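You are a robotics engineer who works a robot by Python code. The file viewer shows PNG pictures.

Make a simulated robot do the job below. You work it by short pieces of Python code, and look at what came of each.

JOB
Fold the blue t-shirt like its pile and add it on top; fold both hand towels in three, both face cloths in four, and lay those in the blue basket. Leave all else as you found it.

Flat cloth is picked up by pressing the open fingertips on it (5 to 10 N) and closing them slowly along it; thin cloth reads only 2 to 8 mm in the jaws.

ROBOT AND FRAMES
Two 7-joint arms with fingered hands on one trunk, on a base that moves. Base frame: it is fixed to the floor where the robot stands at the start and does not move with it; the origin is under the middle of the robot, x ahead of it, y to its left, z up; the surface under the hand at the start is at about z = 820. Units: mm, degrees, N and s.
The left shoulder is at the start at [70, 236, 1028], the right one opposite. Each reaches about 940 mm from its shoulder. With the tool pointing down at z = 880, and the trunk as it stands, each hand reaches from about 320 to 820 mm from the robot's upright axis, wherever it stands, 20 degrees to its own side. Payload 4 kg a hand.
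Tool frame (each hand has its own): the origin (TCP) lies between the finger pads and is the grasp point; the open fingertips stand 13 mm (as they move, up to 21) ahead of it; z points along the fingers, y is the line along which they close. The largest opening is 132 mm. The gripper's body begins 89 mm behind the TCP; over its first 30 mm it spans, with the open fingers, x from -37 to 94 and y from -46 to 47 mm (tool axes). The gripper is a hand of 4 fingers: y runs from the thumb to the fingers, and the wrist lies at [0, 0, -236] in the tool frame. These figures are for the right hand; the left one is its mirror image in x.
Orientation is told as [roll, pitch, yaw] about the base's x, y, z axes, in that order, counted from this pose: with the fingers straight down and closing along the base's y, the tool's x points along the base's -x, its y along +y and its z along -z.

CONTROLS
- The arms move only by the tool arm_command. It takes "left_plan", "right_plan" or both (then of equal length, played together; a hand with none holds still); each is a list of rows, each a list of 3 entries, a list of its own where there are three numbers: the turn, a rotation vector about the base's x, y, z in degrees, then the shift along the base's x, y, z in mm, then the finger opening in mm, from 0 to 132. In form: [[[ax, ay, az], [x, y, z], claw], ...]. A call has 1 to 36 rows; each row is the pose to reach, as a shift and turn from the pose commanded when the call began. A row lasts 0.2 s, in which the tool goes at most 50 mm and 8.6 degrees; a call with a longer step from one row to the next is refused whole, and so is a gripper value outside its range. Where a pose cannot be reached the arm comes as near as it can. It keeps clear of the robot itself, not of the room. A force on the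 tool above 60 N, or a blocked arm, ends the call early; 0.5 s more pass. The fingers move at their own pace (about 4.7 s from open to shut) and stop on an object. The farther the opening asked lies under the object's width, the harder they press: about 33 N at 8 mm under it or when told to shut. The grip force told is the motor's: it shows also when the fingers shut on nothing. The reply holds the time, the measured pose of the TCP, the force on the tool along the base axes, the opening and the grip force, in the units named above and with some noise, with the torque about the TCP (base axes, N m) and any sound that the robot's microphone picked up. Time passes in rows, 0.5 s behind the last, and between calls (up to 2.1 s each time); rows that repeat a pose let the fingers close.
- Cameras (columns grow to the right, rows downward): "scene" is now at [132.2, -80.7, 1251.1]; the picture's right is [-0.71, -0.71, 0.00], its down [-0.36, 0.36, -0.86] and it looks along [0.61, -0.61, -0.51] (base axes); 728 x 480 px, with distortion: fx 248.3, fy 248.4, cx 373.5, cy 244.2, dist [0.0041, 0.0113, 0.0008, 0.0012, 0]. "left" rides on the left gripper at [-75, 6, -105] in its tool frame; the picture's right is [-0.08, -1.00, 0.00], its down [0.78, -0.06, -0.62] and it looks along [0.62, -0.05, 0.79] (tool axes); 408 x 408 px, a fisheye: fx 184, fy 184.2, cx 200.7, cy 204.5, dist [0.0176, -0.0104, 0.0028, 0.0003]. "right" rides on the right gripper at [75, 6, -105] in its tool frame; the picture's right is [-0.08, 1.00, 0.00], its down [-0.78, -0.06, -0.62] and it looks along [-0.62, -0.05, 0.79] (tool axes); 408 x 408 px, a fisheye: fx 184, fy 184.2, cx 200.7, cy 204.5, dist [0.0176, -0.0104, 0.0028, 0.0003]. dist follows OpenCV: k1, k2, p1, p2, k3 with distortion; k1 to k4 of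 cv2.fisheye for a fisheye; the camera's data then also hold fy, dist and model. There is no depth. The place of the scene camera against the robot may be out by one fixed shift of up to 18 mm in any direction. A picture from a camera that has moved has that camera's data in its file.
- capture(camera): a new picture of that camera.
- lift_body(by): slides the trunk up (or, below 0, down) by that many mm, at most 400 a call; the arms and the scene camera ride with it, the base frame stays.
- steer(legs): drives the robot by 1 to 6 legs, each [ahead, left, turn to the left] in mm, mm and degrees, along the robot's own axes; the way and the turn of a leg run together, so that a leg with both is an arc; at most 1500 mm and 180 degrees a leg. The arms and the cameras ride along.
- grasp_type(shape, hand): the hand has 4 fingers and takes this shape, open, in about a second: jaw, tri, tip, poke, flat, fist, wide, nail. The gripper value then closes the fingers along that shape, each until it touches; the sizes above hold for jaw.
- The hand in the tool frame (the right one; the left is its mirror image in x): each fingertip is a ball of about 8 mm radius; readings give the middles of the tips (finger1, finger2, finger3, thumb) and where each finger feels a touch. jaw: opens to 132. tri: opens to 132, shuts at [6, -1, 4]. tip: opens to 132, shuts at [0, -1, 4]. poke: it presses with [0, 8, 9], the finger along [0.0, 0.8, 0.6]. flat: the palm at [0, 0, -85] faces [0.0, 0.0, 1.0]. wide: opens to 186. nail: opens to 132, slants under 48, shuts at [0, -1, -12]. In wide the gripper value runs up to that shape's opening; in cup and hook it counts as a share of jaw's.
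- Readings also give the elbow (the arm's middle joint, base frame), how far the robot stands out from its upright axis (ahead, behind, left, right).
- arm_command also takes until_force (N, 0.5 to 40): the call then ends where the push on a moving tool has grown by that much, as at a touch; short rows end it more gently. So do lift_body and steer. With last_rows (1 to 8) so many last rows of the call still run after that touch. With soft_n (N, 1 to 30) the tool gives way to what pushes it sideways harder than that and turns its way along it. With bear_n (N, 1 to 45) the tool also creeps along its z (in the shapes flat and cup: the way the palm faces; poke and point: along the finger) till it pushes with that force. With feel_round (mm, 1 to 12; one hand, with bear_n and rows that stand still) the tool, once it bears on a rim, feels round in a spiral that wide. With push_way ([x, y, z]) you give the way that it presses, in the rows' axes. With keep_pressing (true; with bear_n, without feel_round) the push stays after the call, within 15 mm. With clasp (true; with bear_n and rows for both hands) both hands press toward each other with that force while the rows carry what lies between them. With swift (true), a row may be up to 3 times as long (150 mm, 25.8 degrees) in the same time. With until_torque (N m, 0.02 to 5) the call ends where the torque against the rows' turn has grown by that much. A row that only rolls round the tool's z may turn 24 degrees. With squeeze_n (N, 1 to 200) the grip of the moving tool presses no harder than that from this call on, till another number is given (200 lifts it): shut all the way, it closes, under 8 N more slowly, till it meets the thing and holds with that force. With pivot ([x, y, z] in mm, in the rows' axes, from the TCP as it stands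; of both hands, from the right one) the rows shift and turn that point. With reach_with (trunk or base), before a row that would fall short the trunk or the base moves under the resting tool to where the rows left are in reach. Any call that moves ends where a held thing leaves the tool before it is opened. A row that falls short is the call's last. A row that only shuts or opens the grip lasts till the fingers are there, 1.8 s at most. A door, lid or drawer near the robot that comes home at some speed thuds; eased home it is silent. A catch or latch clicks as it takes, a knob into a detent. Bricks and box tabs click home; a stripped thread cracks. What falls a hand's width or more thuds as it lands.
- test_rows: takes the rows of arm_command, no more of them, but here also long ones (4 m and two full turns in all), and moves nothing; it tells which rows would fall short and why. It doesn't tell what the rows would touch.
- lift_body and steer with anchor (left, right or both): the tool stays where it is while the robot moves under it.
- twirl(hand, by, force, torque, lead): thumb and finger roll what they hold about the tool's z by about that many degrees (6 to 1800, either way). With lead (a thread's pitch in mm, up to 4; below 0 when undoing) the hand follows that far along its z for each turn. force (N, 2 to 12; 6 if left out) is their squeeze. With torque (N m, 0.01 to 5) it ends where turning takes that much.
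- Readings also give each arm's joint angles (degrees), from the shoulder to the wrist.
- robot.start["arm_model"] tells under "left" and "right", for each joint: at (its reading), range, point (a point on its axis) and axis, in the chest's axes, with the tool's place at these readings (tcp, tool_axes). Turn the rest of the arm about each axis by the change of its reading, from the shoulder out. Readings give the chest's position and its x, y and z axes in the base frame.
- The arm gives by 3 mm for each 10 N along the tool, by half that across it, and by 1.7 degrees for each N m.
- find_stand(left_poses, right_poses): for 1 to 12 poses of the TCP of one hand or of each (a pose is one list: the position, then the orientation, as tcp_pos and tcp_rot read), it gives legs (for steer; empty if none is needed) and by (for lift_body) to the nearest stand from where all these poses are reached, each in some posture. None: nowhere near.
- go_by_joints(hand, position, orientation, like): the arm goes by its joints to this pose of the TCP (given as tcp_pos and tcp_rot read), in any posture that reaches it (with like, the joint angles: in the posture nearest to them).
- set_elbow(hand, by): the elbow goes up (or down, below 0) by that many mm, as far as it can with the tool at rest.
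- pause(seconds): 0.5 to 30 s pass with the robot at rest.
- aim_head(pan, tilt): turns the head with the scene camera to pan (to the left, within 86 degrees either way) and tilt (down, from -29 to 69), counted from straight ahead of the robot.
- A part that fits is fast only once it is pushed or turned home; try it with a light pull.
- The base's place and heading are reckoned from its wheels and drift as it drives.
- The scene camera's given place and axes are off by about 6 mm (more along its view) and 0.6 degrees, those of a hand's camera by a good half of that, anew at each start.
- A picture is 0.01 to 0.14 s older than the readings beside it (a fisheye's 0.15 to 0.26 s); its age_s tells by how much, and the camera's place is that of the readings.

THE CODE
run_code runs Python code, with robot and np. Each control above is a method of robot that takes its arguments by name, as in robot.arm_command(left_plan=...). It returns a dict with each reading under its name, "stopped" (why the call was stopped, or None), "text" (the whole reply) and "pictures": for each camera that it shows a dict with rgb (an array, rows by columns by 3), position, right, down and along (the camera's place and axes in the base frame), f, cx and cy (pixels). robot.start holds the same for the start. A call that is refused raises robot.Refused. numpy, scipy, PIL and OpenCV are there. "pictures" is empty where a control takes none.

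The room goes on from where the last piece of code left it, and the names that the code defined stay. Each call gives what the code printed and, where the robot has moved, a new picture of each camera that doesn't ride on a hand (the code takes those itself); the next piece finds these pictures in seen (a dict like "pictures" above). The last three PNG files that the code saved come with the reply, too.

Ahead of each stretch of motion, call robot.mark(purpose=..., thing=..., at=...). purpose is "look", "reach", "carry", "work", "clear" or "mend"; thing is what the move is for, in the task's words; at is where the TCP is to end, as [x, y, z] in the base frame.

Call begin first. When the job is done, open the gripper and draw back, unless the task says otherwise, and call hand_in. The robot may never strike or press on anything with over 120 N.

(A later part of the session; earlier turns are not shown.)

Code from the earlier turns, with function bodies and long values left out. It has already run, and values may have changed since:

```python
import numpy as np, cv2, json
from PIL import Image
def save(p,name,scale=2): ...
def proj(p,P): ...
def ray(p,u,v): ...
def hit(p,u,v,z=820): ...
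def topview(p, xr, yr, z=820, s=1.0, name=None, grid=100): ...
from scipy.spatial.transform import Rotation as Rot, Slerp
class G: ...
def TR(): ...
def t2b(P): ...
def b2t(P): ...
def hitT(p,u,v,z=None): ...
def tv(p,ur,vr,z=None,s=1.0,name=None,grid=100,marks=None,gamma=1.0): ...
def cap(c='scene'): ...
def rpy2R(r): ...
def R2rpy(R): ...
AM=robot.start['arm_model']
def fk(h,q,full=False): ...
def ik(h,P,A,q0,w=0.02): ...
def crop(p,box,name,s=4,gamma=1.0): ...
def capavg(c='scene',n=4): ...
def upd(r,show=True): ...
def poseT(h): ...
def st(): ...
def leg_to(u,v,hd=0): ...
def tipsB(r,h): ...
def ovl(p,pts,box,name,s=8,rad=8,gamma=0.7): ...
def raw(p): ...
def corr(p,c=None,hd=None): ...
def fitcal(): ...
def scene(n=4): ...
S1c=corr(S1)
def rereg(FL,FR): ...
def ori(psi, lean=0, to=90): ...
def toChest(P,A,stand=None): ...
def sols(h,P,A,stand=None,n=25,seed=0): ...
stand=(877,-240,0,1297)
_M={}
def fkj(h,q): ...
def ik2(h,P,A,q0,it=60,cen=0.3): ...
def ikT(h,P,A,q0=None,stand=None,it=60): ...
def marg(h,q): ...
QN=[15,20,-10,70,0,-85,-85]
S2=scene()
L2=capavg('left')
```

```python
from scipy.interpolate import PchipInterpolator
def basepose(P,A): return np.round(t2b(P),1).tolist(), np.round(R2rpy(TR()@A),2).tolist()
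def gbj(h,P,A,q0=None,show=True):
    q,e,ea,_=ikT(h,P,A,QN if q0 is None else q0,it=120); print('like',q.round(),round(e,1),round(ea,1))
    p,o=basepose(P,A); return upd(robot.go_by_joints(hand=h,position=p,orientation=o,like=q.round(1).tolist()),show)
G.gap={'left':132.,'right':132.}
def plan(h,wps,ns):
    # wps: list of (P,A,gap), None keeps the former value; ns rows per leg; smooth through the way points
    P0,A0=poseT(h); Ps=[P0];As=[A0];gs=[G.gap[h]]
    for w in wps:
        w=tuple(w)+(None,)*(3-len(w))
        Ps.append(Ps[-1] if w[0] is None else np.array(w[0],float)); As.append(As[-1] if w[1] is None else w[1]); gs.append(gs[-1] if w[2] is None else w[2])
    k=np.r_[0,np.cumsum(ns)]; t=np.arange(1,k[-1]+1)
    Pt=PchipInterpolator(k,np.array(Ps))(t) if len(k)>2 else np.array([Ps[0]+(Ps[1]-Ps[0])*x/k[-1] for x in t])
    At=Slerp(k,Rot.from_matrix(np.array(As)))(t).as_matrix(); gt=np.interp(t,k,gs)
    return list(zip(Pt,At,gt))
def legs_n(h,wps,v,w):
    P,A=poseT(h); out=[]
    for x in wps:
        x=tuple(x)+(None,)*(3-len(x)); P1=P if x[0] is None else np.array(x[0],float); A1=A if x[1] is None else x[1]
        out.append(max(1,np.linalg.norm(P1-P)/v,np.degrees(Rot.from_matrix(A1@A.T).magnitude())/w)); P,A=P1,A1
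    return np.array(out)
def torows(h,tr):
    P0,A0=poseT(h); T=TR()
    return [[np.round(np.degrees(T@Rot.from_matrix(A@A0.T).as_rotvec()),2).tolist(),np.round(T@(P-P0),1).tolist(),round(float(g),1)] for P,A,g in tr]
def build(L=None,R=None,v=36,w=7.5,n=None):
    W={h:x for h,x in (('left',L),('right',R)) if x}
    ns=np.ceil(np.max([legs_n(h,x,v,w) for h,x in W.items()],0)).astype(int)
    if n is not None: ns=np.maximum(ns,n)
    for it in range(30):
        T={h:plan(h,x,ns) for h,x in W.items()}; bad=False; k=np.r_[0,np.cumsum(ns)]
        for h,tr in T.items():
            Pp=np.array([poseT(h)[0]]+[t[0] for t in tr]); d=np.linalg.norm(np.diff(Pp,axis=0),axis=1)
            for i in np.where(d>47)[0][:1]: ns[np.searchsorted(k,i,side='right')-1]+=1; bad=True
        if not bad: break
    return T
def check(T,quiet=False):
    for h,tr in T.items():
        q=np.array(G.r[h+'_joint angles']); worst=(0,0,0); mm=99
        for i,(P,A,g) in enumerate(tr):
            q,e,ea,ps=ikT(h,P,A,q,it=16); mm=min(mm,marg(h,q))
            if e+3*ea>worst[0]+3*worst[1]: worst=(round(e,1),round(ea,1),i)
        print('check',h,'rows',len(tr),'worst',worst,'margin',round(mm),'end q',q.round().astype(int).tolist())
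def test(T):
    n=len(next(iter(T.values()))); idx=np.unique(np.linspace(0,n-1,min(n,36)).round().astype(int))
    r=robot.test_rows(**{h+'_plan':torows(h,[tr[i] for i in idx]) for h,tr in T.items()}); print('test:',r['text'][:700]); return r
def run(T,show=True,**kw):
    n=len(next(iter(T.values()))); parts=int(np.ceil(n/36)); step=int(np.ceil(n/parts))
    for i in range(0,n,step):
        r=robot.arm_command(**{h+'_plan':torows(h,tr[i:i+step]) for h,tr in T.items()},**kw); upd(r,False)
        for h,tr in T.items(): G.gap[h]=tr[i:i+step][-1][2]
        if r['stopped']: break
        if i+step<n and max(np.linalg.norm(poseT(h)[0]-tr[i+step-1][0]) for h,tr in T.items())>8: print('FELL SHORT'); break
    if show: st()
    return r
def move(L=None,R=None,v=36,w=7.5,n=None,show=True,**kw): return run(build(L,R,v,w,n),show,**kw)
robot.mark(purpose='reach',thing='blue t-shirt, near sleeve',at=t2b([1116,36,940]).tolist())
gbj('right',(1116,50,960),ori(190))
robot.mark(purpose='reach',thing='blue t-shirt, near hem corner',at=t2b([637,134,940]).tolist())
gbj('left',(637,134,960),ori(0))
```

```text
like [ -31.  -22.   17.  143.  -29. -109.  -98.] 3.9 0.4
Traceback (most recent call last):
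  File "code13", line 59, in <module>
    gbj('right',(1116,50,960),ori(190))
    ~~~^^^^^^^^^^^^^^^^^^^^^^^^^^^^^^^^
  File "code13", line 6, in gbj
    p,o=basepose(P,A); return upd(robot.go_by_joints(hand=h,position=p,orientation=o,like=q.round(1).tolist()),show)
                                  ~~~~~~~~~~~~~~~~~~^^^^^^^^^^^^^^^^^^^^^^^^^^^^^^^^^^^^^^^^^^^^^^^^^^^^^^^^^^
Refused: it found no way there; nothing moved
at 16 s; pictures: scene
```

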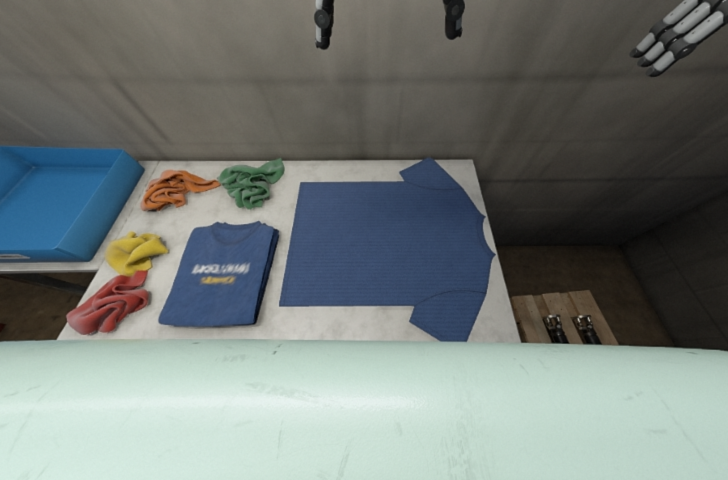

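```python
def sols(h,P,A,stand=None,n=40,seed=0):
    rng=np.random.default_rng(seed); m=_M[h]; out=[]
    for i in range(n):
        q,e,ea,ps=ikT(h,P,A,rng.uniform(m['lo'],m['hi']),stand,it=100)
        if e<1.5 and ea<1 and not any(np.abs(q-o[1]).max()<20 for o in out): out.append((round(marg(h,q)),q.round(),ps[3].round()))
    return sorted(out,key=lambda o:-o[0])
def dev(h,q0,q1):
    Ps=np.array([fkj(h,q0+(q1-q0)*t)[0] for t in np.linspace(0,1,30)]); a,b=Ps[0],Ps[-1]; d=b-a
    t=np.clip((Ps-a)@d/(d@d),0,1); return np.linalg.norm(Ps-(a+t[:,None]*d),axis=1).max().round(), (min(a[2],b[2])-Ps[:,2].min()).round()
for h,P,A in [('right',(1116,40,835),ori(190)),('right',(1116,60,900),ori(190)),('right',(1150,250,950),ori(190)),('right',(1116,410,845),ori(170)),('left',(637,134,835),ori(0)),('left',(637,134,920),ori(0)),('left',(637,250,950),ori(0)),('left',(637,320,845),ori(0,20,270))]:
    print(h,P)
    for s in sols(h,P,A): print('   ',s[0],s[1].astype(int).tolist(),s[2],dev(h,np.array(G.r[h+'_joint angles']),s[1]))
```

```text
right (1116, 40, 835)
    20 [-35, 8, -14, 124, 47, -88, -131] [-105. -274. -300.] (np.float64(284.0), np.float64(4.0))
    20 [56, 55, -115, 124, -50, -44, 46] [ 243. -504. -133.] (np.float64(309.0), np.float64(2.0))
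    18 [-38, -5, 8, 125, -20, -87, -89] [-120. -210. -293.] (np.float64(247.0), np.float64(10.0))
    16 [16, 57, -65, 123, -68, -51, 36] [ 137. -510. -201.] (np.float64(297.0), np.float64(1.0))
right (1116, 60, 900)
    11 [-29, 23, -22, 133, 47, -101, -116] [ -66. -360. -296.] (np.float64(278.0), np.float64(4.0))
    11 [70, 56, -119, 133, -61, -38, 60] [ 268. -505.  -86.] (np.float64(290.0), np.float64(5.0))
    10 [-35, 5, -4, 134, 10, -99, -105] [-106. -260. -301.] (np.float64(262.0), np.float64(12.0))
right (1150, 250, 950)
    18 [86, 51, -113, 109, -66, -11, 46] [ 305. -487.  -28.] (np.float64(286.0), np.float64(5.0))
    1 [1, 0, 6, 114, 0, -114, -106] [ 103. -238. -346.] (np.float64(295.0), np.float64(5.0))
right (1116, 410, 845)
    29 [75, 22, -118, 55, -55, 6, 49] [ 386. -336.  -96.] (np.float64(354.0), np.float64(32.0))
    27 [29, 4, 3, 58, -45, -87, -40] [ 264. -262. -285.] (np.float64(397.0), np.float64(13.0))
    25 [26, 2, 3, 64, -21, -90, -62] [ 247. -245. -297.] (np.float64(400.0), np.float64(10.0))
    19 [67, 23, -95, 50, -65, -7, 36] [ 370. -344. -132.] (np.float64(366.0), np.float64(27.0))
    18 [30, -5, -2, 57, 50, -86, -126] [ 269. -204. -282.] (np.float64(476.0), np.float64(8.0))
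    4 [80, -19, 130, 58, 47, 13, 142] [ 395. -146.  -75.] (np.float64(713.0), np.float64(19.0))
    1 [61, -22, 79, 46, 70, -19, 171] [ 361. -132. -156.] (np.float64(601.0), np.float64(11.0))
left (637, 134, 835)
    30 [65, 50, -115, 114, -53, -31, 57] [ 285.  484. -114.] (np.float64(142.0), np.float64(0.0))
    20 [-19, 9, -15, 114, 46, -95, -118] [ -14.  285. -336.] (np.float64(367.0), np.float64(0.0))
    20 [-22, -3, 4, 116, -11, -94, -84] [ -34.  224. -333.] (np.float64(380.0), np.float64(0.0))
    16 [40, 53, -81, 112, -68, -38, 49] [ 220.  495. -177.] (np.float64(134.0), np.float64(0.0))
left (637, 134, 920)
    18 [78, 53, -116, 126, -64, -27, 69] [290. 498. -62.] (np.float64(119.0), np.float64(0.0))
    7 [-21, 5, -4, 129, 11, -108, -94] [ -26.  265. -335.] (np.float64(374.0), np.float64(0.0))
    6 [-17, 19, -18, 128, 39, -109, -104] [   0.  342. -326.] (np.float64(347.0), np.float64(0.0))
left (637, 250, 950)
    19 [87, 46, -115, 110, -65, -11, 62] [326. 468. -26.] (np.float64(87.0), np.float64(0.0))
    1 [0, 0, 1, 114, 0, -114, -90] [  99.  237. -347.] (np.float64(355.0), np.float64(0.0))
left (637, 320, 845)
    16 [75, 17, -123, 50, -68, 23, 36] [ 390.  313. -106.] (np.float64(123.0), np.float64(0.0))
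    8 [78, -15, 131, 53, 61, 29, 137] [397. 170. -92.] (np.float64(745.0), np.float64(0.0))
    6 [23, 0, 4, 65, -8, -109, -84] [ 234.  236. -306.] (np.float64(362.0), np.float64(0.0))
    5 [27, -3, 17, 59, -45, -110, -56] [ 253.  227. -294.] (np.float64(334.0), np.float64(0.0))
at 16 s; pictures: none, as the robot has not moved
```

```python
QO=[70,50,-115,110,-58,-25,55]
robot.mark(purpose='reach',thing='blue t-shirt, near hem corner',at=t2b([637,134,920]).tolist())
gbj('left',(637,134,920),ori(0),QO,False)
robot.mark(purpose='reach',thing='blue t-shirt, near sleeve',at=t2b([1116,60,920]).tolist())
try:
    gbj('right',(1125,70,920),ori(190),QO)
except robot.Refused as e: print(e); st()
```

```text
like [  79.   53. -118.  126.  -63.  -26.   69.] 0.0 0.0
like [  73.   59. -117.  135.  -64.  -35.   60.] 0.0 0.0
t 25.5 base uv [ 873. -195.] hd -0.3 chest z 1413.0
  left [637.5 133.8 919.5] y [1. 0. 0.] z [ 0. -0. -1.] gap 132.0 gf 0.1 F [-0.1 -0.3 -0.1] q [78, 53, -117, 127, -63, -27, 70]
  right [1124.8   70.6  919.9] y [-0.99 -0.17  0.  ] z [-0.   -0.01 -1.  ] gap 132.0 gf 0.1 F [-0.   0.1  0.1] q [70, 59, -114, 135, -66, -35, 60]
at 26 s; pictures: scene
```

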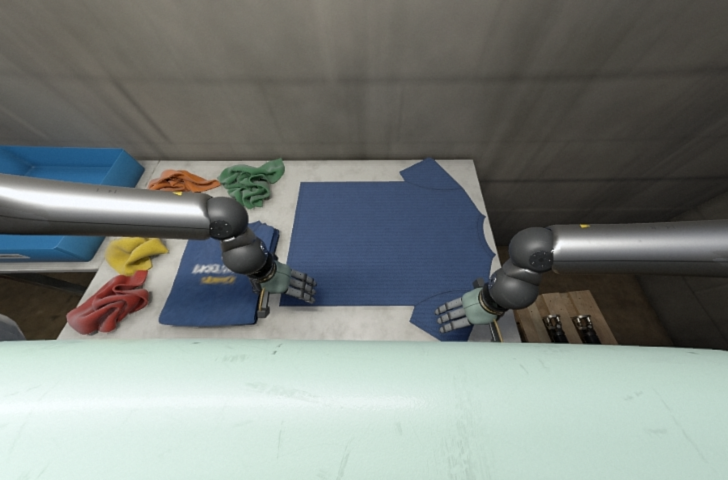

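```python
def hands(name='h.png',s=1.75,n=3,gamma=0.85):
    G.L=capavg('left',n); G.R=capavg('right',n)
    a=np.hstack([G.L['rgb'],G.R['rgb']]); a=(255*(a/255.)**gamma).astype(np.uint8)
    Image.fromarray(a).resize((int(816*s),int(408*s)),Image.LANCZOS).save(name)
hands()
a=tv(G.L,(500,800),(0,300),s=2,grid=50); b=tv(G.R,(970,1270),(-60,240),s=2,grid=50)
Image.fromarray(np.hstack([a,b])).save('t1.png')
```

```text
at 26 s; pictures: h.png, t1.png
```

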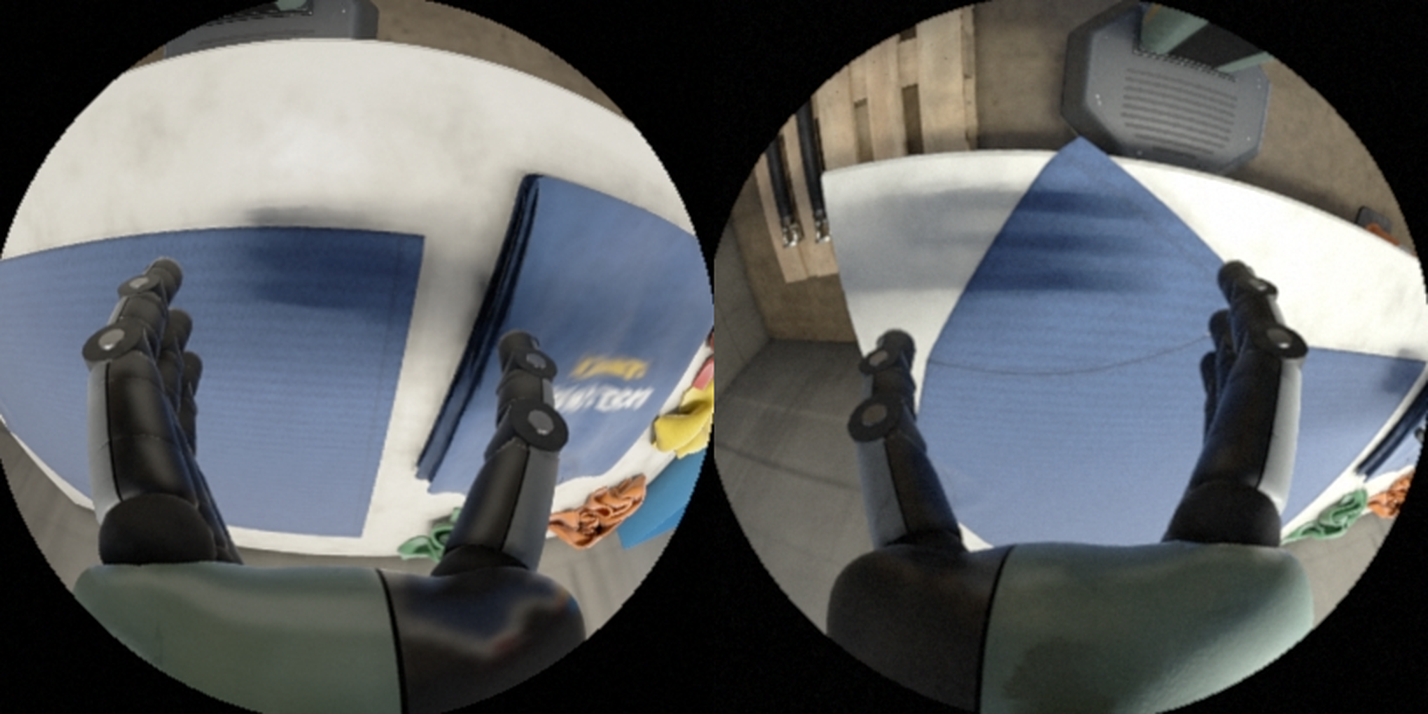

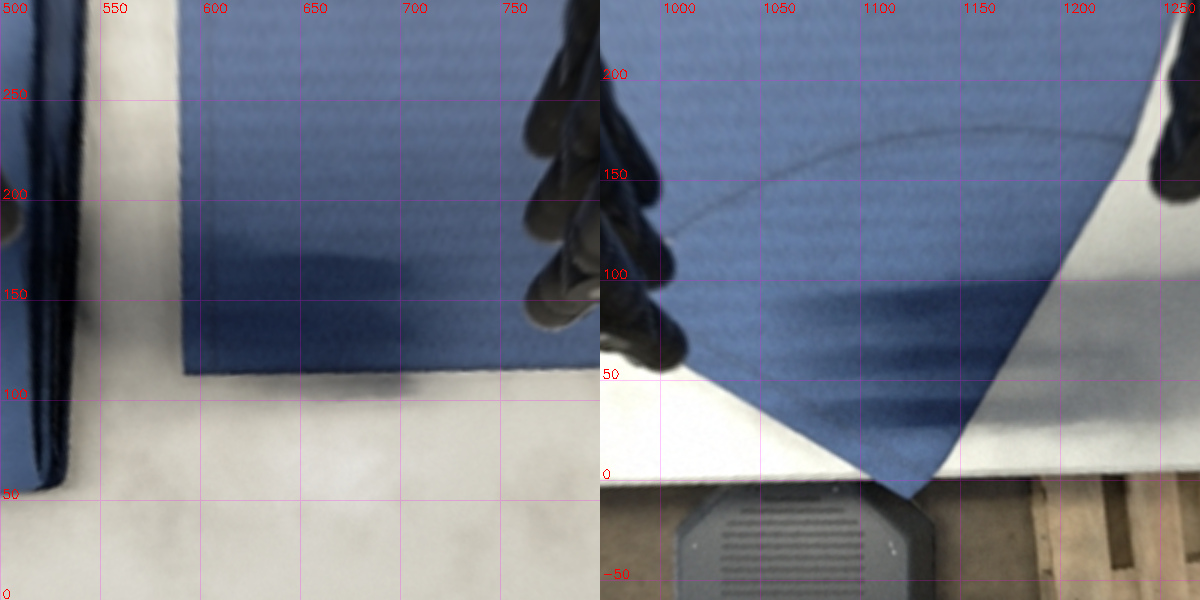

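```python
robot.mark(purpose='reach',thing='blue t-shirt, near hem corner and near sleeve',at=t2b([632,128,838]).tolist())
move(L=[((632,128,885),None,80),((632,128,850),None,46)],R=[((1118,38,885),ori(191),80),((1118,36,850),None,44)],n=[8,7],show=False)
print(G.r['left_fingertips'],G.r['right_fingertips'])
def still(hs,n,gaps=None):
    return {h:[(*poseT(h),G.gap[h] if gaps is None else gaps[i]) for i in range(n)] for h in hs}
r=run(still(['left','right'],7),bear_n=7)
print(r['text'])
hands()
```

```text
[[-22.8, 30.8, 5.2], [-0.1, 30.5, 5.0], [22.7, 31.4, 4.7], [0.0, -32.2, 3.1]] [[23.0, 30.4, 4.9], [0.0, 30.2, 4.9], [-22.8, 30.3, 5.0], [0.6, -30.5, 3.7]]
t 31.2 base uv [ 873. -195.] hd -0.3 chest z 1413.0
  left [631.3 127.6 835.9] y [1. 0. 0.] z [ 0. -0. -1.] gap 46.4 gf 0.0 F [-0.2 -0.1  0. ] q [68, 50, -119, 115, -51, -31, 58]
  right [1117.1   35.4  839. ] y [-0.98 -0.19  0.  ] z [-0.  0. -1.] gap 43.3 gf 0.1 F [-0.4  0.8  7.6] q [57, 56, -117, 126, -49, -45, 45]
time_s: 31.2
left_tcp_pos: [445.0, -743.6, 835.9]
left_tcp_rot: [0.1, -0.1, 158.8]
left_force: [0.0, 0.2, 0.0]
left_mean force: [-0.12, -0.04, -0.03]
left_wrist_torque: [-0.03, 0.0, 0.01]
left_finger_gap: 46.4
left_gripper_force: 0.0
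left_shape: jaw
left_fingertips: [[-22.8, 30.8, 5.2], [-0.1, 30.5, 5.0], [22.7, 31.4, 4.7], [0.0, -32.2, 3.1]]
left_joint angles: [67.6, 50.2, -119.0, 115.0, -51.2, -31.2, 57.6]
left_elbow: [504.0, -508.0, 1307.0]
right_tcp_pos: [183.3, -1163.1, 839.0]
right_tcp_rot: [0.2, -0.2, -10.0]
right_force: [0.9, 0.1, 7.6]
right_mean force: [0.42, 0.08, 1.86]
right_wrist_torque: [0.22, 0.01, -0.05]
right_finger_gap: 43.3
right_gripper_force: 0.1
right_shape: jaw
right_fingertips: [[23.0, 30.4, 4.9], [0.0, 30.2, 4.9], [-22.8, 30.3, 5.0], [0.6, -30.5, 3.7]]
right_joint angles: [57.2, 56.3, -117.1, 125.5, -49.0, -44.6, 45.1]
right_elbow: [98.9, -1417.1, 1284.1]
left joints allow a turn about the tool's z of: [240.0, -120.0]
right joints allow a turn about the tool's z of: [130.0, -220.0]
trunk travel left (down, up): [-892.0, 48.0]
robot x, y, heading: [56.4, -852.1, -21.5]
stands out: [420.0, 290.0, 570.0, 580.0]
chest position: [60.8, -855.3, 1413.0]
chest axes: [[0.931, -0.3649, -0.0023], [0.3649, 0.931, -0.0003], [0.0023, -0.0005, 1.0]]
head pan, tilt: [0.0, 61.9]
at 31 s; pictures: scene, h.png
```

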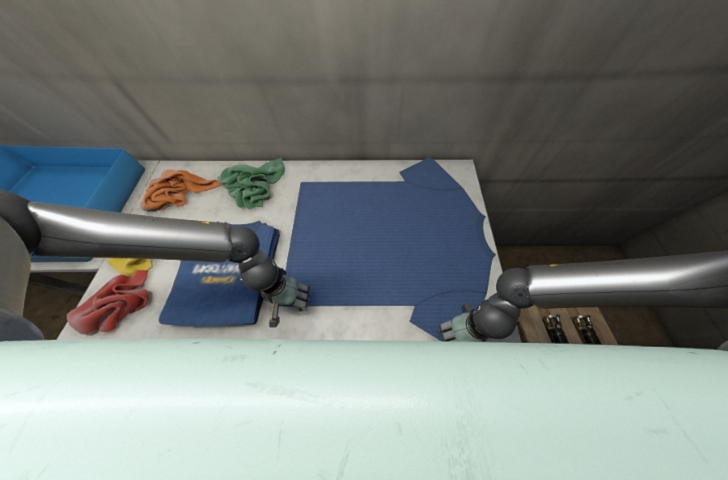

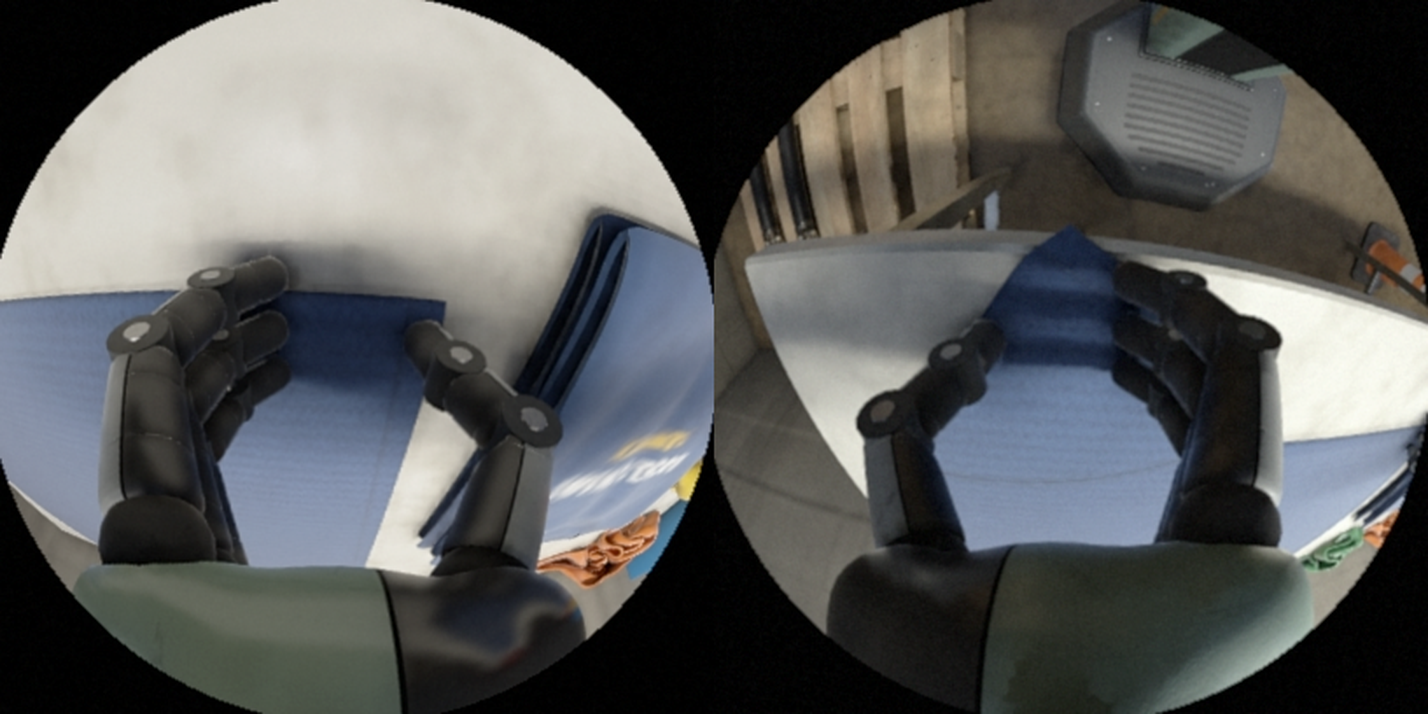

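```python
def pinch(hs,shift=None,pre=4,f=7,step=4.5,post=3,show=True,**kw):
    n=int(np.ceil(max(G.gap[h] for h in hs)/step)); T={}
    for h in hs:
        P,A=poseT(h); s=np.array((shift or {}).get(h,(0,0,0)),float); g=G.gap[h]
        T[h]=[(P,A,g)]*pre+[(P+s*(i+1)/n,A,g*(1-(i+1)/n)) for i in range(n)]+[(P+s,A,0)]*post
    return run(T,show,bear_n=f,**kw)
robot.mark(purpose='work',thing='blue t-shirt, pinch the near side',at=t2b([646,128,833]).tolist())
r=pinch(['left','right'],{'left':(14,0,0),'right':(-8,-1.5,0)})
print(r['text'][:1500])
hands()
```

```text
t 35.3 base uv [ 873. -195.] hd -0.3 chest z 1413.1
  left [644.9 128.7 831.7] y [1. 0. 0.] z [ 0. -0. -1.] gap 0.0 gf 32.9 F [-2.5 -0.7 10.8] q [67, 48, -118, 114, -52, -32, 59]
  right [1110.5   34.4  837.8] y [-0.98 -0.2  -0.  ] z [ 0.    0.01 -1.  ] gap 1.1 gf 33.4 F [1.7 0.8 8.9] q [57, 55, -117, 125, -50, -45, 47]
time_s: 35.3
left_tcp_pos: [441.1, -756.7, 831.7]
left_tcp_rot: [0.2, -0.1, 158.8]
left_force: [0.3, 2.6, 10.8]
left_mean force: [0.42, 2.03, 8.94]
left_wrist_torque: [-0.14, 0.0, 0.0]
left_finger_gap: 0.0
left_gripper_force: 32.9
left_shape: jaw
left_fingertips: [[-22.8, -5.6, -2.6], [-0.3, 13.0, 4.8], [23.5, -6.5, -1.9], [0.2, 5.1, -3.9]]
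left_joint angles: [66.6, 48.0, -118.2, 114.1, -51.7, -31.6, 59.1]
left_elbow: [507.1, -520.0, 1299.1]
right_tcp_pos: [184.7, -1156.6, 837.8]
right_tcp_rot: [-0.1, -0.3, -9.9]
right_force: [0.1, -1.9, 8.9]
right_mean force: [-0.09, -1.7, 8.84]
right_wrist_torque: [0.08, 0.01, 0.0]
right_finger_gap: 1.1
right_gripper_force: 33.4
right_shape: jaw
right_fingertips: [[22.9, -5.6, -1.9], [-0.5, 12.2, 4.6], [-23.4, -4.9, -0.8], [-0.1, 2.8, -3.2]]
right_joint angles: [56.7, 54.6, -116.8, 125.3, -50.2, -45.4, 47.0]
right_elbow: [105.9, -1413.1, 1279.0]
left joints allow a turn about the tool's z of: [240.0, -120.0]
right joints allow a turn about the tool's z of: [130.0, -230.0]
trunk travel left (down, up): [-892.0, 48.0]
robot x, y, heading: [56.3, -852.1, -21.5]
stands out: [420.0, 290.0, 560.0, 580.0]
chest position: [59.7, -855.1, 1413.1]
chest axes: [[0.931, -0.365, -0.0016], [0.365, 0.931, 0.0], [0.0015, -0.0006, 1.0]]
head pan, tilt: [0.0, 61.9]
at 36 s; pictures: scene, h.png
```

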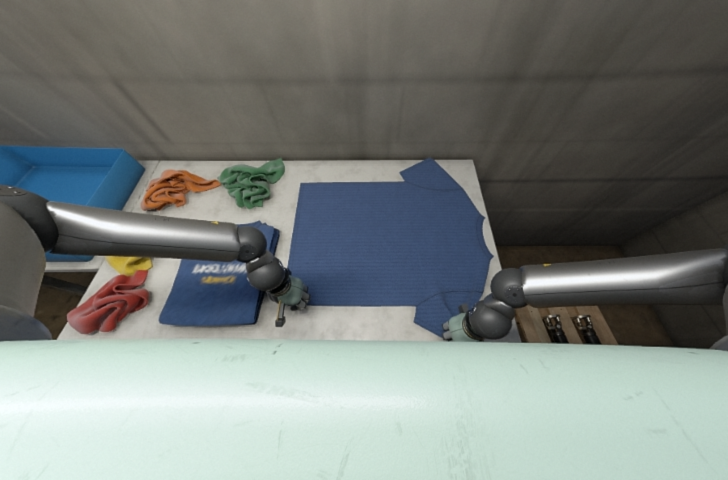

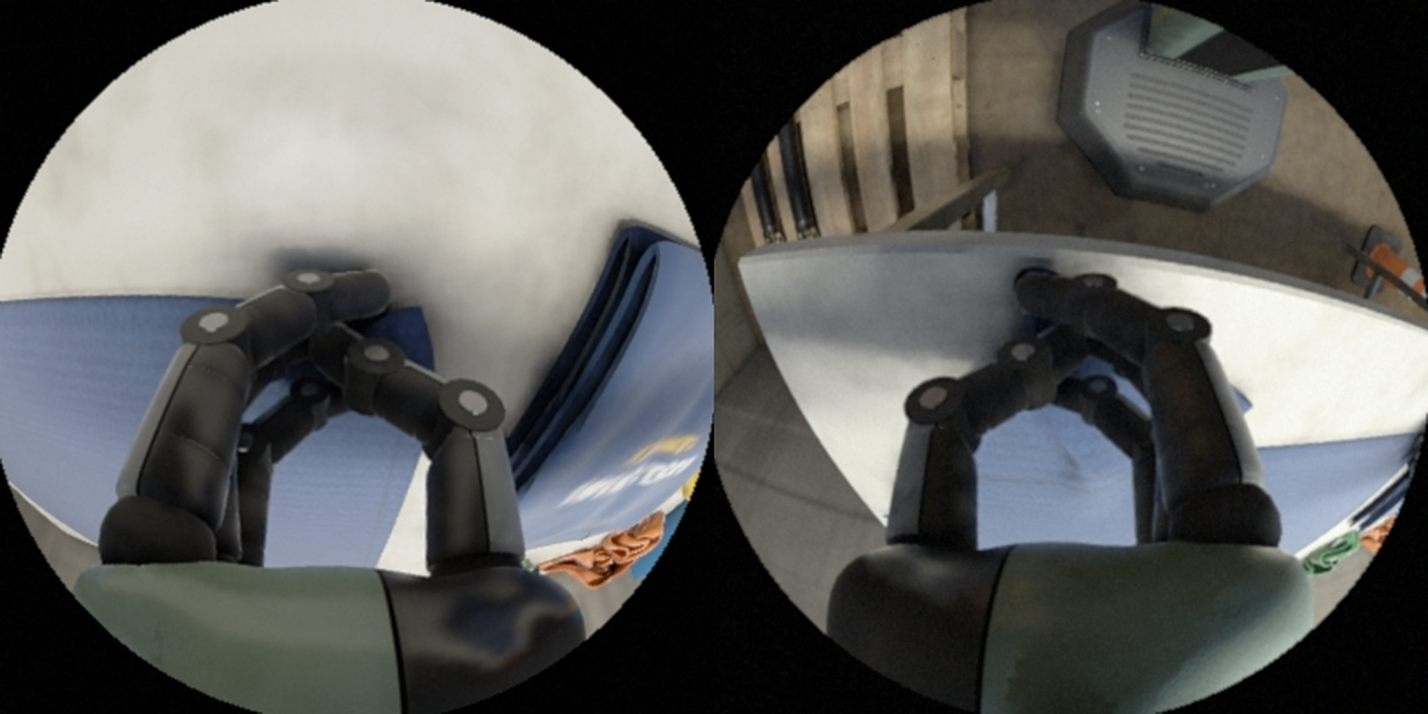

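```python
robot.mark(purpose='work',thing='blue t-shirt, fold the near side in',at=t2b([645,140,870]).tolist())
move(L=[((645,140,868),None,0)],R=[((1112,55,900),None,0)],n=[5])
print(G.r['left_fingertips'],G.r['right_fingertips'])
hands()
```

```text
STOPPED: stopped in row 1 (left hand): the held thing left the tool; the commanded pose is now the measured one
t 36.1 base uv [ 873. -195.] hd -0.3 chest z 1412.7
  left [646.  130.4 834.2] y [1. 0. 0.] z [ 0. -0. -1.] gap 0.0 gf 33.2 F [ 0.1 -0.4  0.5] q [67, 48, -118, 114, -52, -31, 60]
  right [1110.8   37.7  844.7] y [-0.98 -0.2  -0.  ] z [ 0.  0. -1.] gap 0.0 gf 33.2 F [-0.   0.1  0. ] q [58, 55, -116, 126, -52, -45, 49]
   > stopped in row 1 (left hand): the held thing left the tool; the commanded pose is now the measured one
[[-23.3, -8.0, -2.8], [0.3, 14.6, 6.2], [22.4, -9.3, -2.1], [0.1, 5.8, -3.3]] [[22.9, -8.0, -2.4], [0.0, 12.8, 5.8], [-23.3, -7.7, -2.1], [-0.1, 6.0, -3.5]]
at 36 s; pictures: scene, h.png
```

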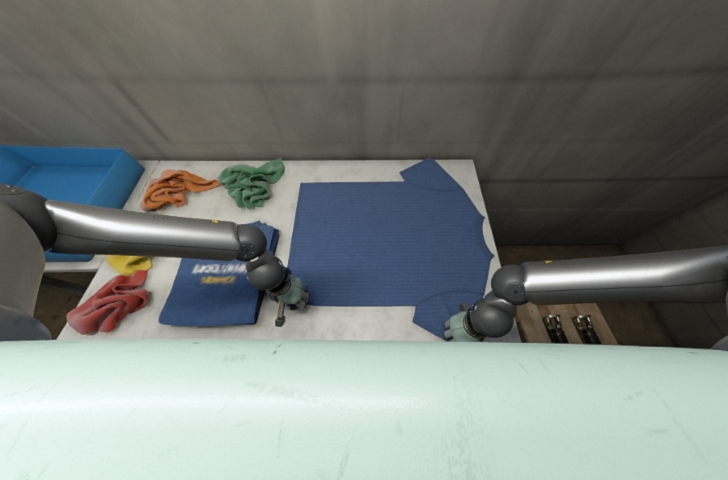

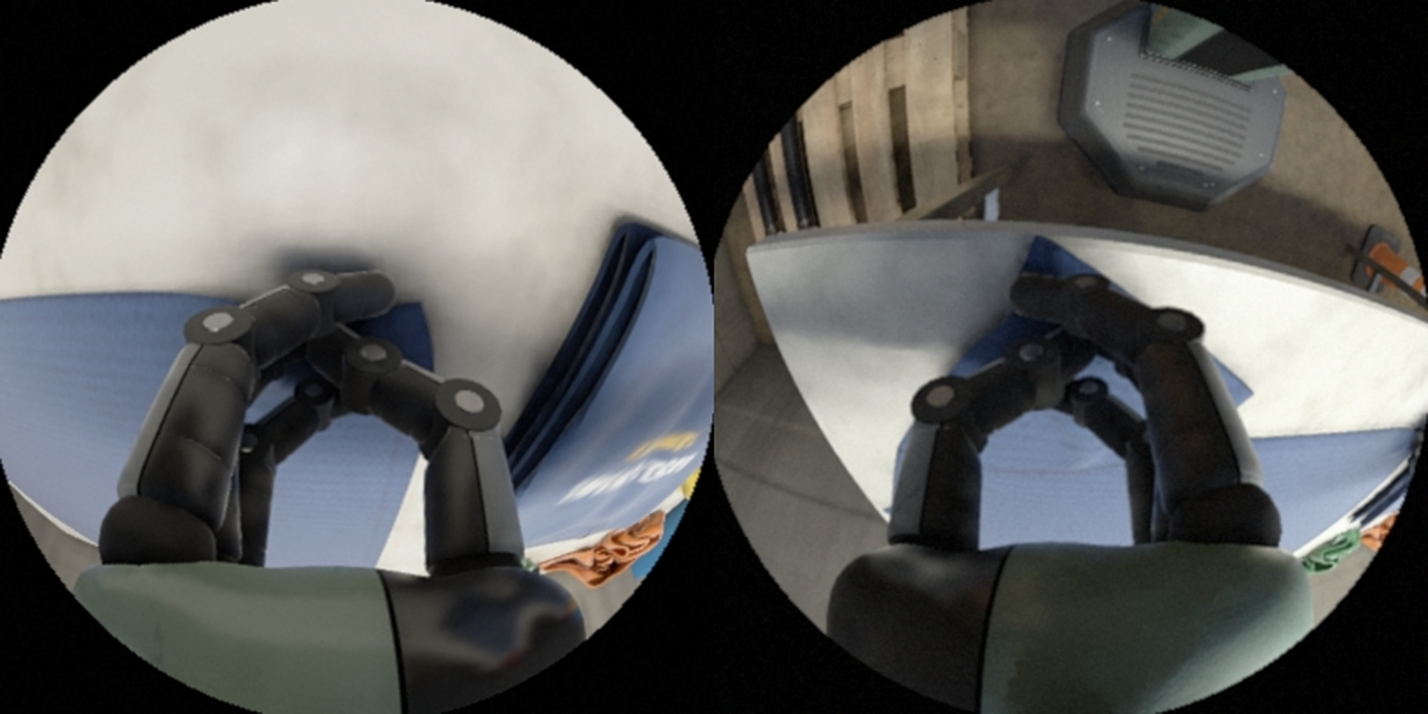

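```python
def zoom(name='z.png',box=(130,110,280,260),s=4.7,gamma=0.55,n=6):
    G.L=capavg('left',n); G.R=capavg('right',n); ims=[]
    for p in (G.L,G.R):
        a=(255*(p['rgb']/255.)**gamma).astype(np.uint8); im=Image.fromarray(a).crop(box); ims.append(np.array(im.resize((int(im.width*s),int(im.height*s)),Image.LANCZOS)))
    Image.fromarray(np.hstack(ims)).save(name)
zoom()
S=scene(); tv(S,(500,1350),(0,400),s=1.6,name='t0.png',gamma=0.7)
```

```text
at 36 s; pictures: z.png, t0.png
```

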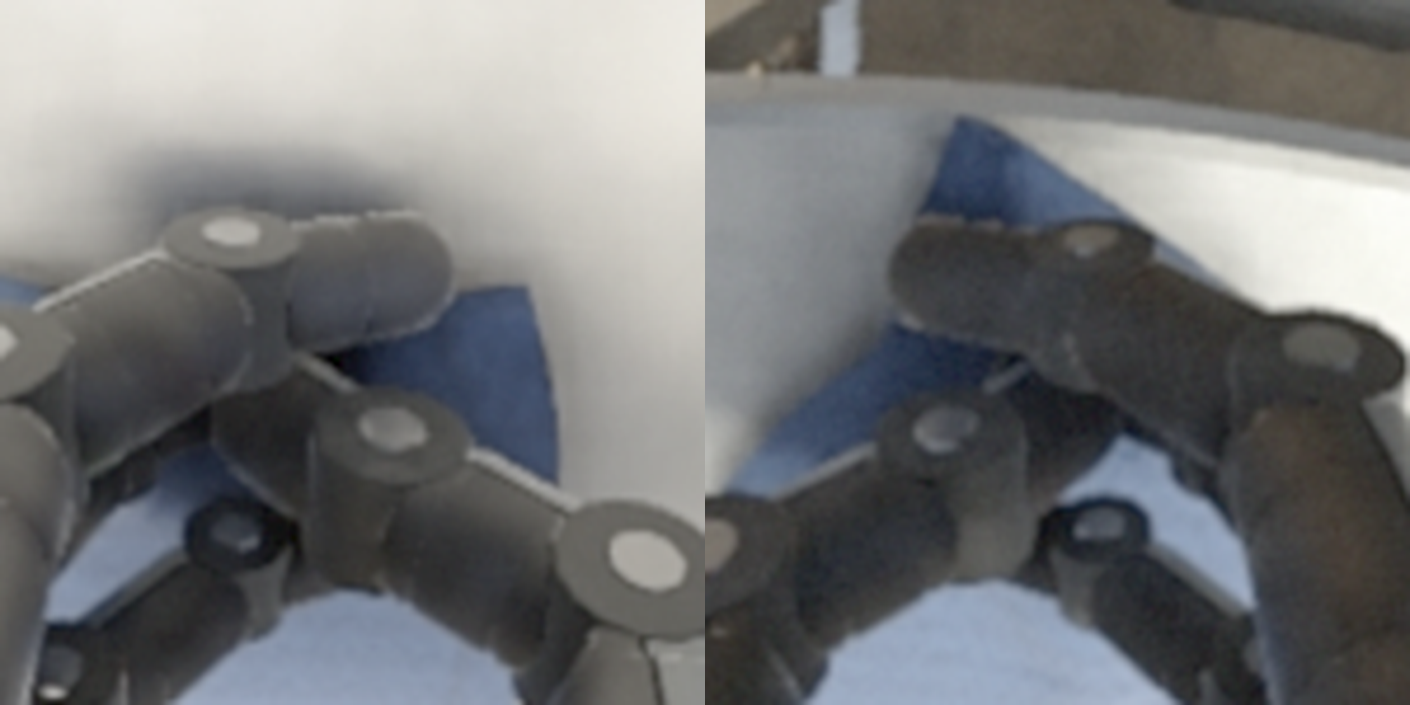

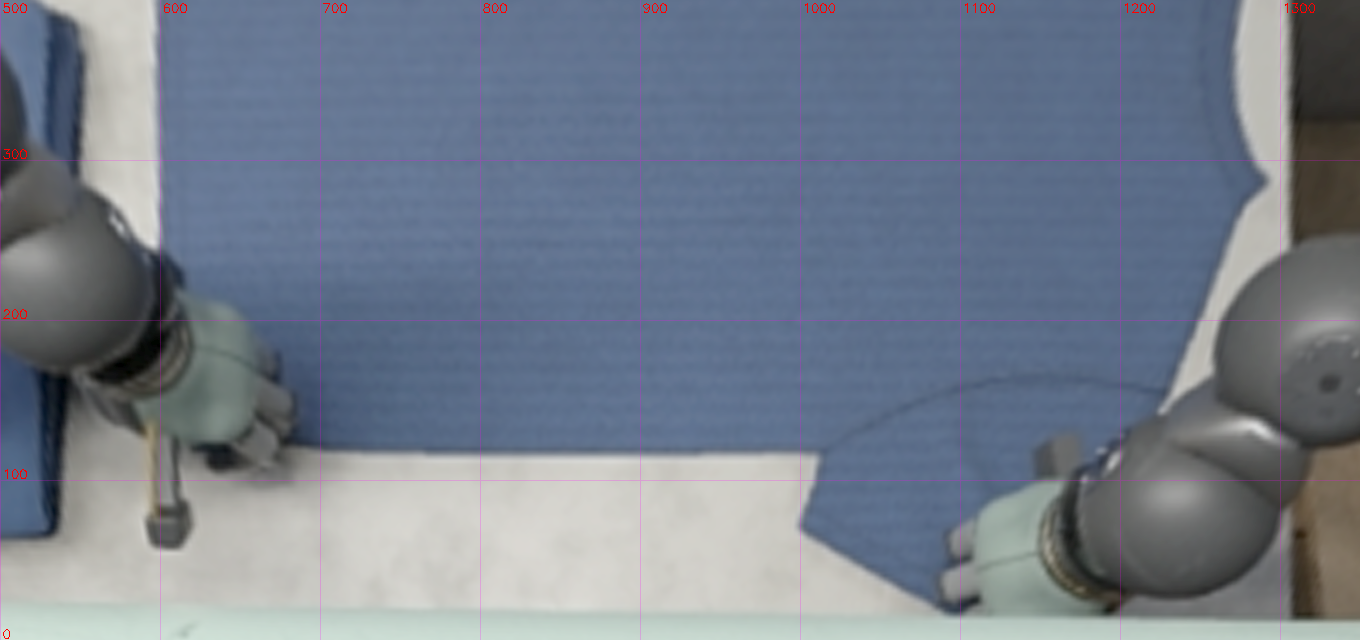

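```python
move(L=[((645,138,862),None,0)],R=[((1112,48,880),None,0)],n=[5])
print(G.r['left_fingertips'],G.r['right_fingertips'])
hands()
```

```text
t 37.9 base uv [ 873. -195.] hd -0.3 chest z 1413.1
  left [644.6 137.5 862.6] y [1. 0. 0.] z [ 0. -0. -1.] gap 0.0 gf 2.7 F [ 0.  -0.1  0. ] q [70, 49, -116, 118, -57, -30, 63]
  right [1111.7   47.9  880.8] y [-0.98 -0.2  -0.  ] z [ 0.    0.01 -1.  ] gap 0.0 gf 6.6 F [-0.1 -0.  -0.3] q [62, 56, -114, 131, -61, -43, 56]
[[-23.4, 1.2, 3.8], [-0.2, 10.1, 7.2], [22.5, 1.4, 3.7], [0.0, -4.3, 2.5]] [[23.2, -9.0, -1.1], [-0.7, 12.1, 6.6], [-23.7, -9.3, -1.8], [-0.3, 2.6, -2.6]]
at 38 s; pictures: scene, h.png
```

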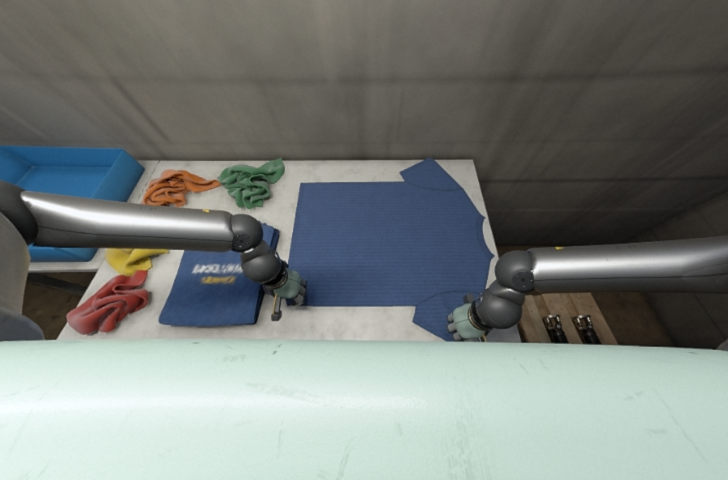

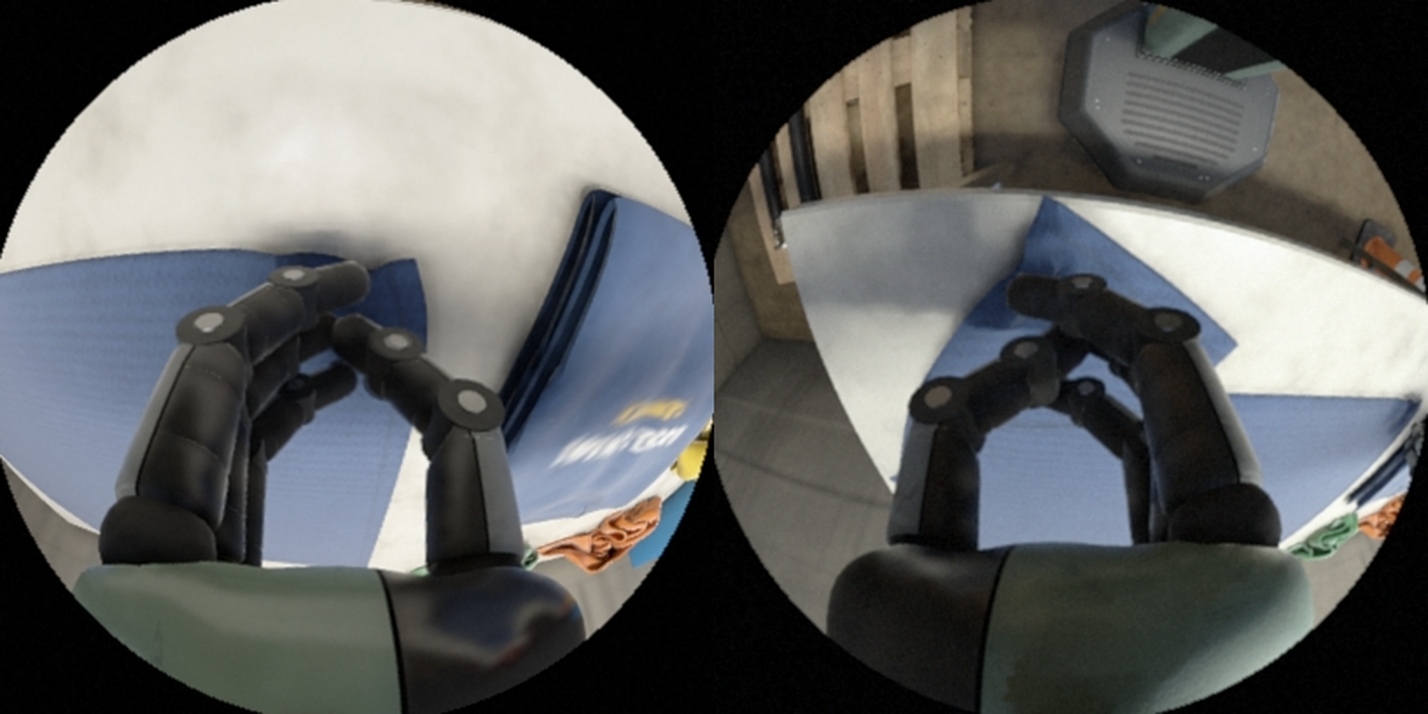

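```python
robot.mark(purpose='mend',thing='blue t-shirt, grip the near side anew',at=t2b([668,134,850]).tolist())
move(L=[((668,134,856),ori(0,1.5,0),84)],R=[((1112,56,860),ori(191,1.5,191),84)],n=[15])
print(G.r['left_fingertips'],G.r['right_fingertips'])
def tipsT(h): return b2t(tipsB(G.r,h))
def handtv(name='t1.png',half=110,s=3,z=None,n=3,cs=None):
    G.L=capavg('left',n); G.R=capavg('right',n); ims=[]
    for i,(h,p) in enumerate((('left',G.L),('right',G.R))):
        c=poseT(h)[0] if cs is None else cs[i]; c=np.round(np.array(c)/10)*10
        ims.append(tv(p,(c[0]-half,c[0]+half),(c[1]-half,c[1]+half),z=z,s=s,grid=50,marks=tipsT(h),gamma=0.7))
    Image.fromarray(np.hstack(ims)).save(name)
G.z=822.
handtv(); hands()
```

```text
t 41.5 base uv [ 873. -195.] hd -0.3 chest z 1413.1
  left [668.4 134.4 855.7] y [1.   0.   0.03] z [ 0.03 -0.01 -1.  ] gap 76.8 gf 0.1 F [-0.  -0.2  0. ] q [68, 47, -116, 117, -56, -30, 64]
  right [1112.4   55.6  859. ] y [-0.98 -0.19  0.03] z [-0.03 -0.01 -1.  ] gap 77.4 gf 0.0 F [-0.  -0.2 -0.1] q [60, 57, -113, 127, -54, -40, 48]
[[-23.4, 46.0, 5.9], [-0.1, 46.1, 5.3], [22.4, 46.1, 4.8], [-0.1, -48.1, 3.8]] [[22.7, 48.0, 6.0], [0.1, 48.3, 4.8], [-22.0, 48.9, 5.1], [0.2, -49.0, 1.9]]
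Traceback (most recent call last):
  File "code22", line 13, in <module>
    handtv(); hands()
    ~~~~~~^^
  File "code22", line 10, in handtv
    ims.append(tv(p,(c[0]-half,c[0]+half),(c[1]-half,c[1]+half),z=z,s=s,grid=50,marks=tipsT(h),gamma=0.7))
               ~~^^^^^^^^^^^^^^^^^^^^^^^^^^^^^^^^^^^^^^^^^^^^^^^^^^^^^^^^^^^^^^^^^^^^^^^^^^^^^^^^^^^^^^^^
  File "code4", line 32, in tv
    for m in (marks or []):
              ^^^^^^^^^^^
ValueError: The truth value of an array with more than one element is ambiguous. Use a.any() or a.all()
at 42 s; pictures: scene
```

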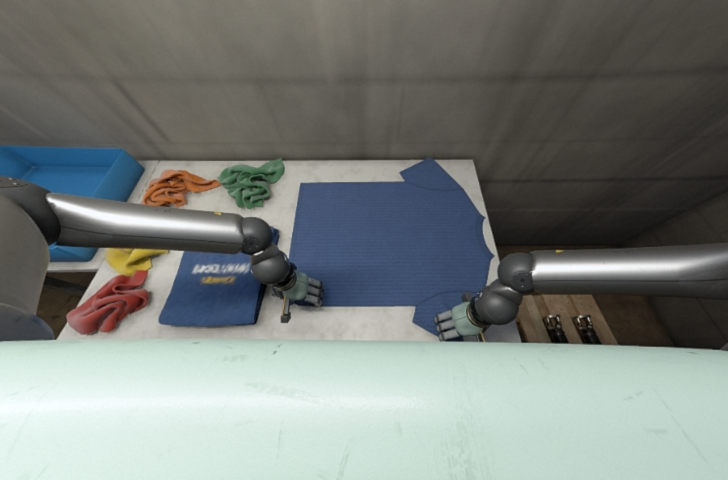

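```python
def handtv(name='t1.png',half=110,s=3,z=None,n=3,cs=None):
    G.L=capavg('left',n); G.R=capavg('right',n); ims=[]
    for i,(h,p) in enumerate((('left',G.L),('right',G.R))):
        c=poseT(h)[0] if cs is None else cs[i]; c=np.round(np.array(c)/10)*10
        ims.append(tv(p,(c[0]-half,c[0]+half),(c[1]-half,c[1]+half),z=z,s=s,grid=50,marks=list(tipsT(h)),gamma=0.7)[:int(2*half*s),:int(2*half*s)])
    Image.fromarray(np.hstack(ims)).save(name)
handtv(); hands()
```

```text
at 42 s; pictures: t1.png, h.png
```

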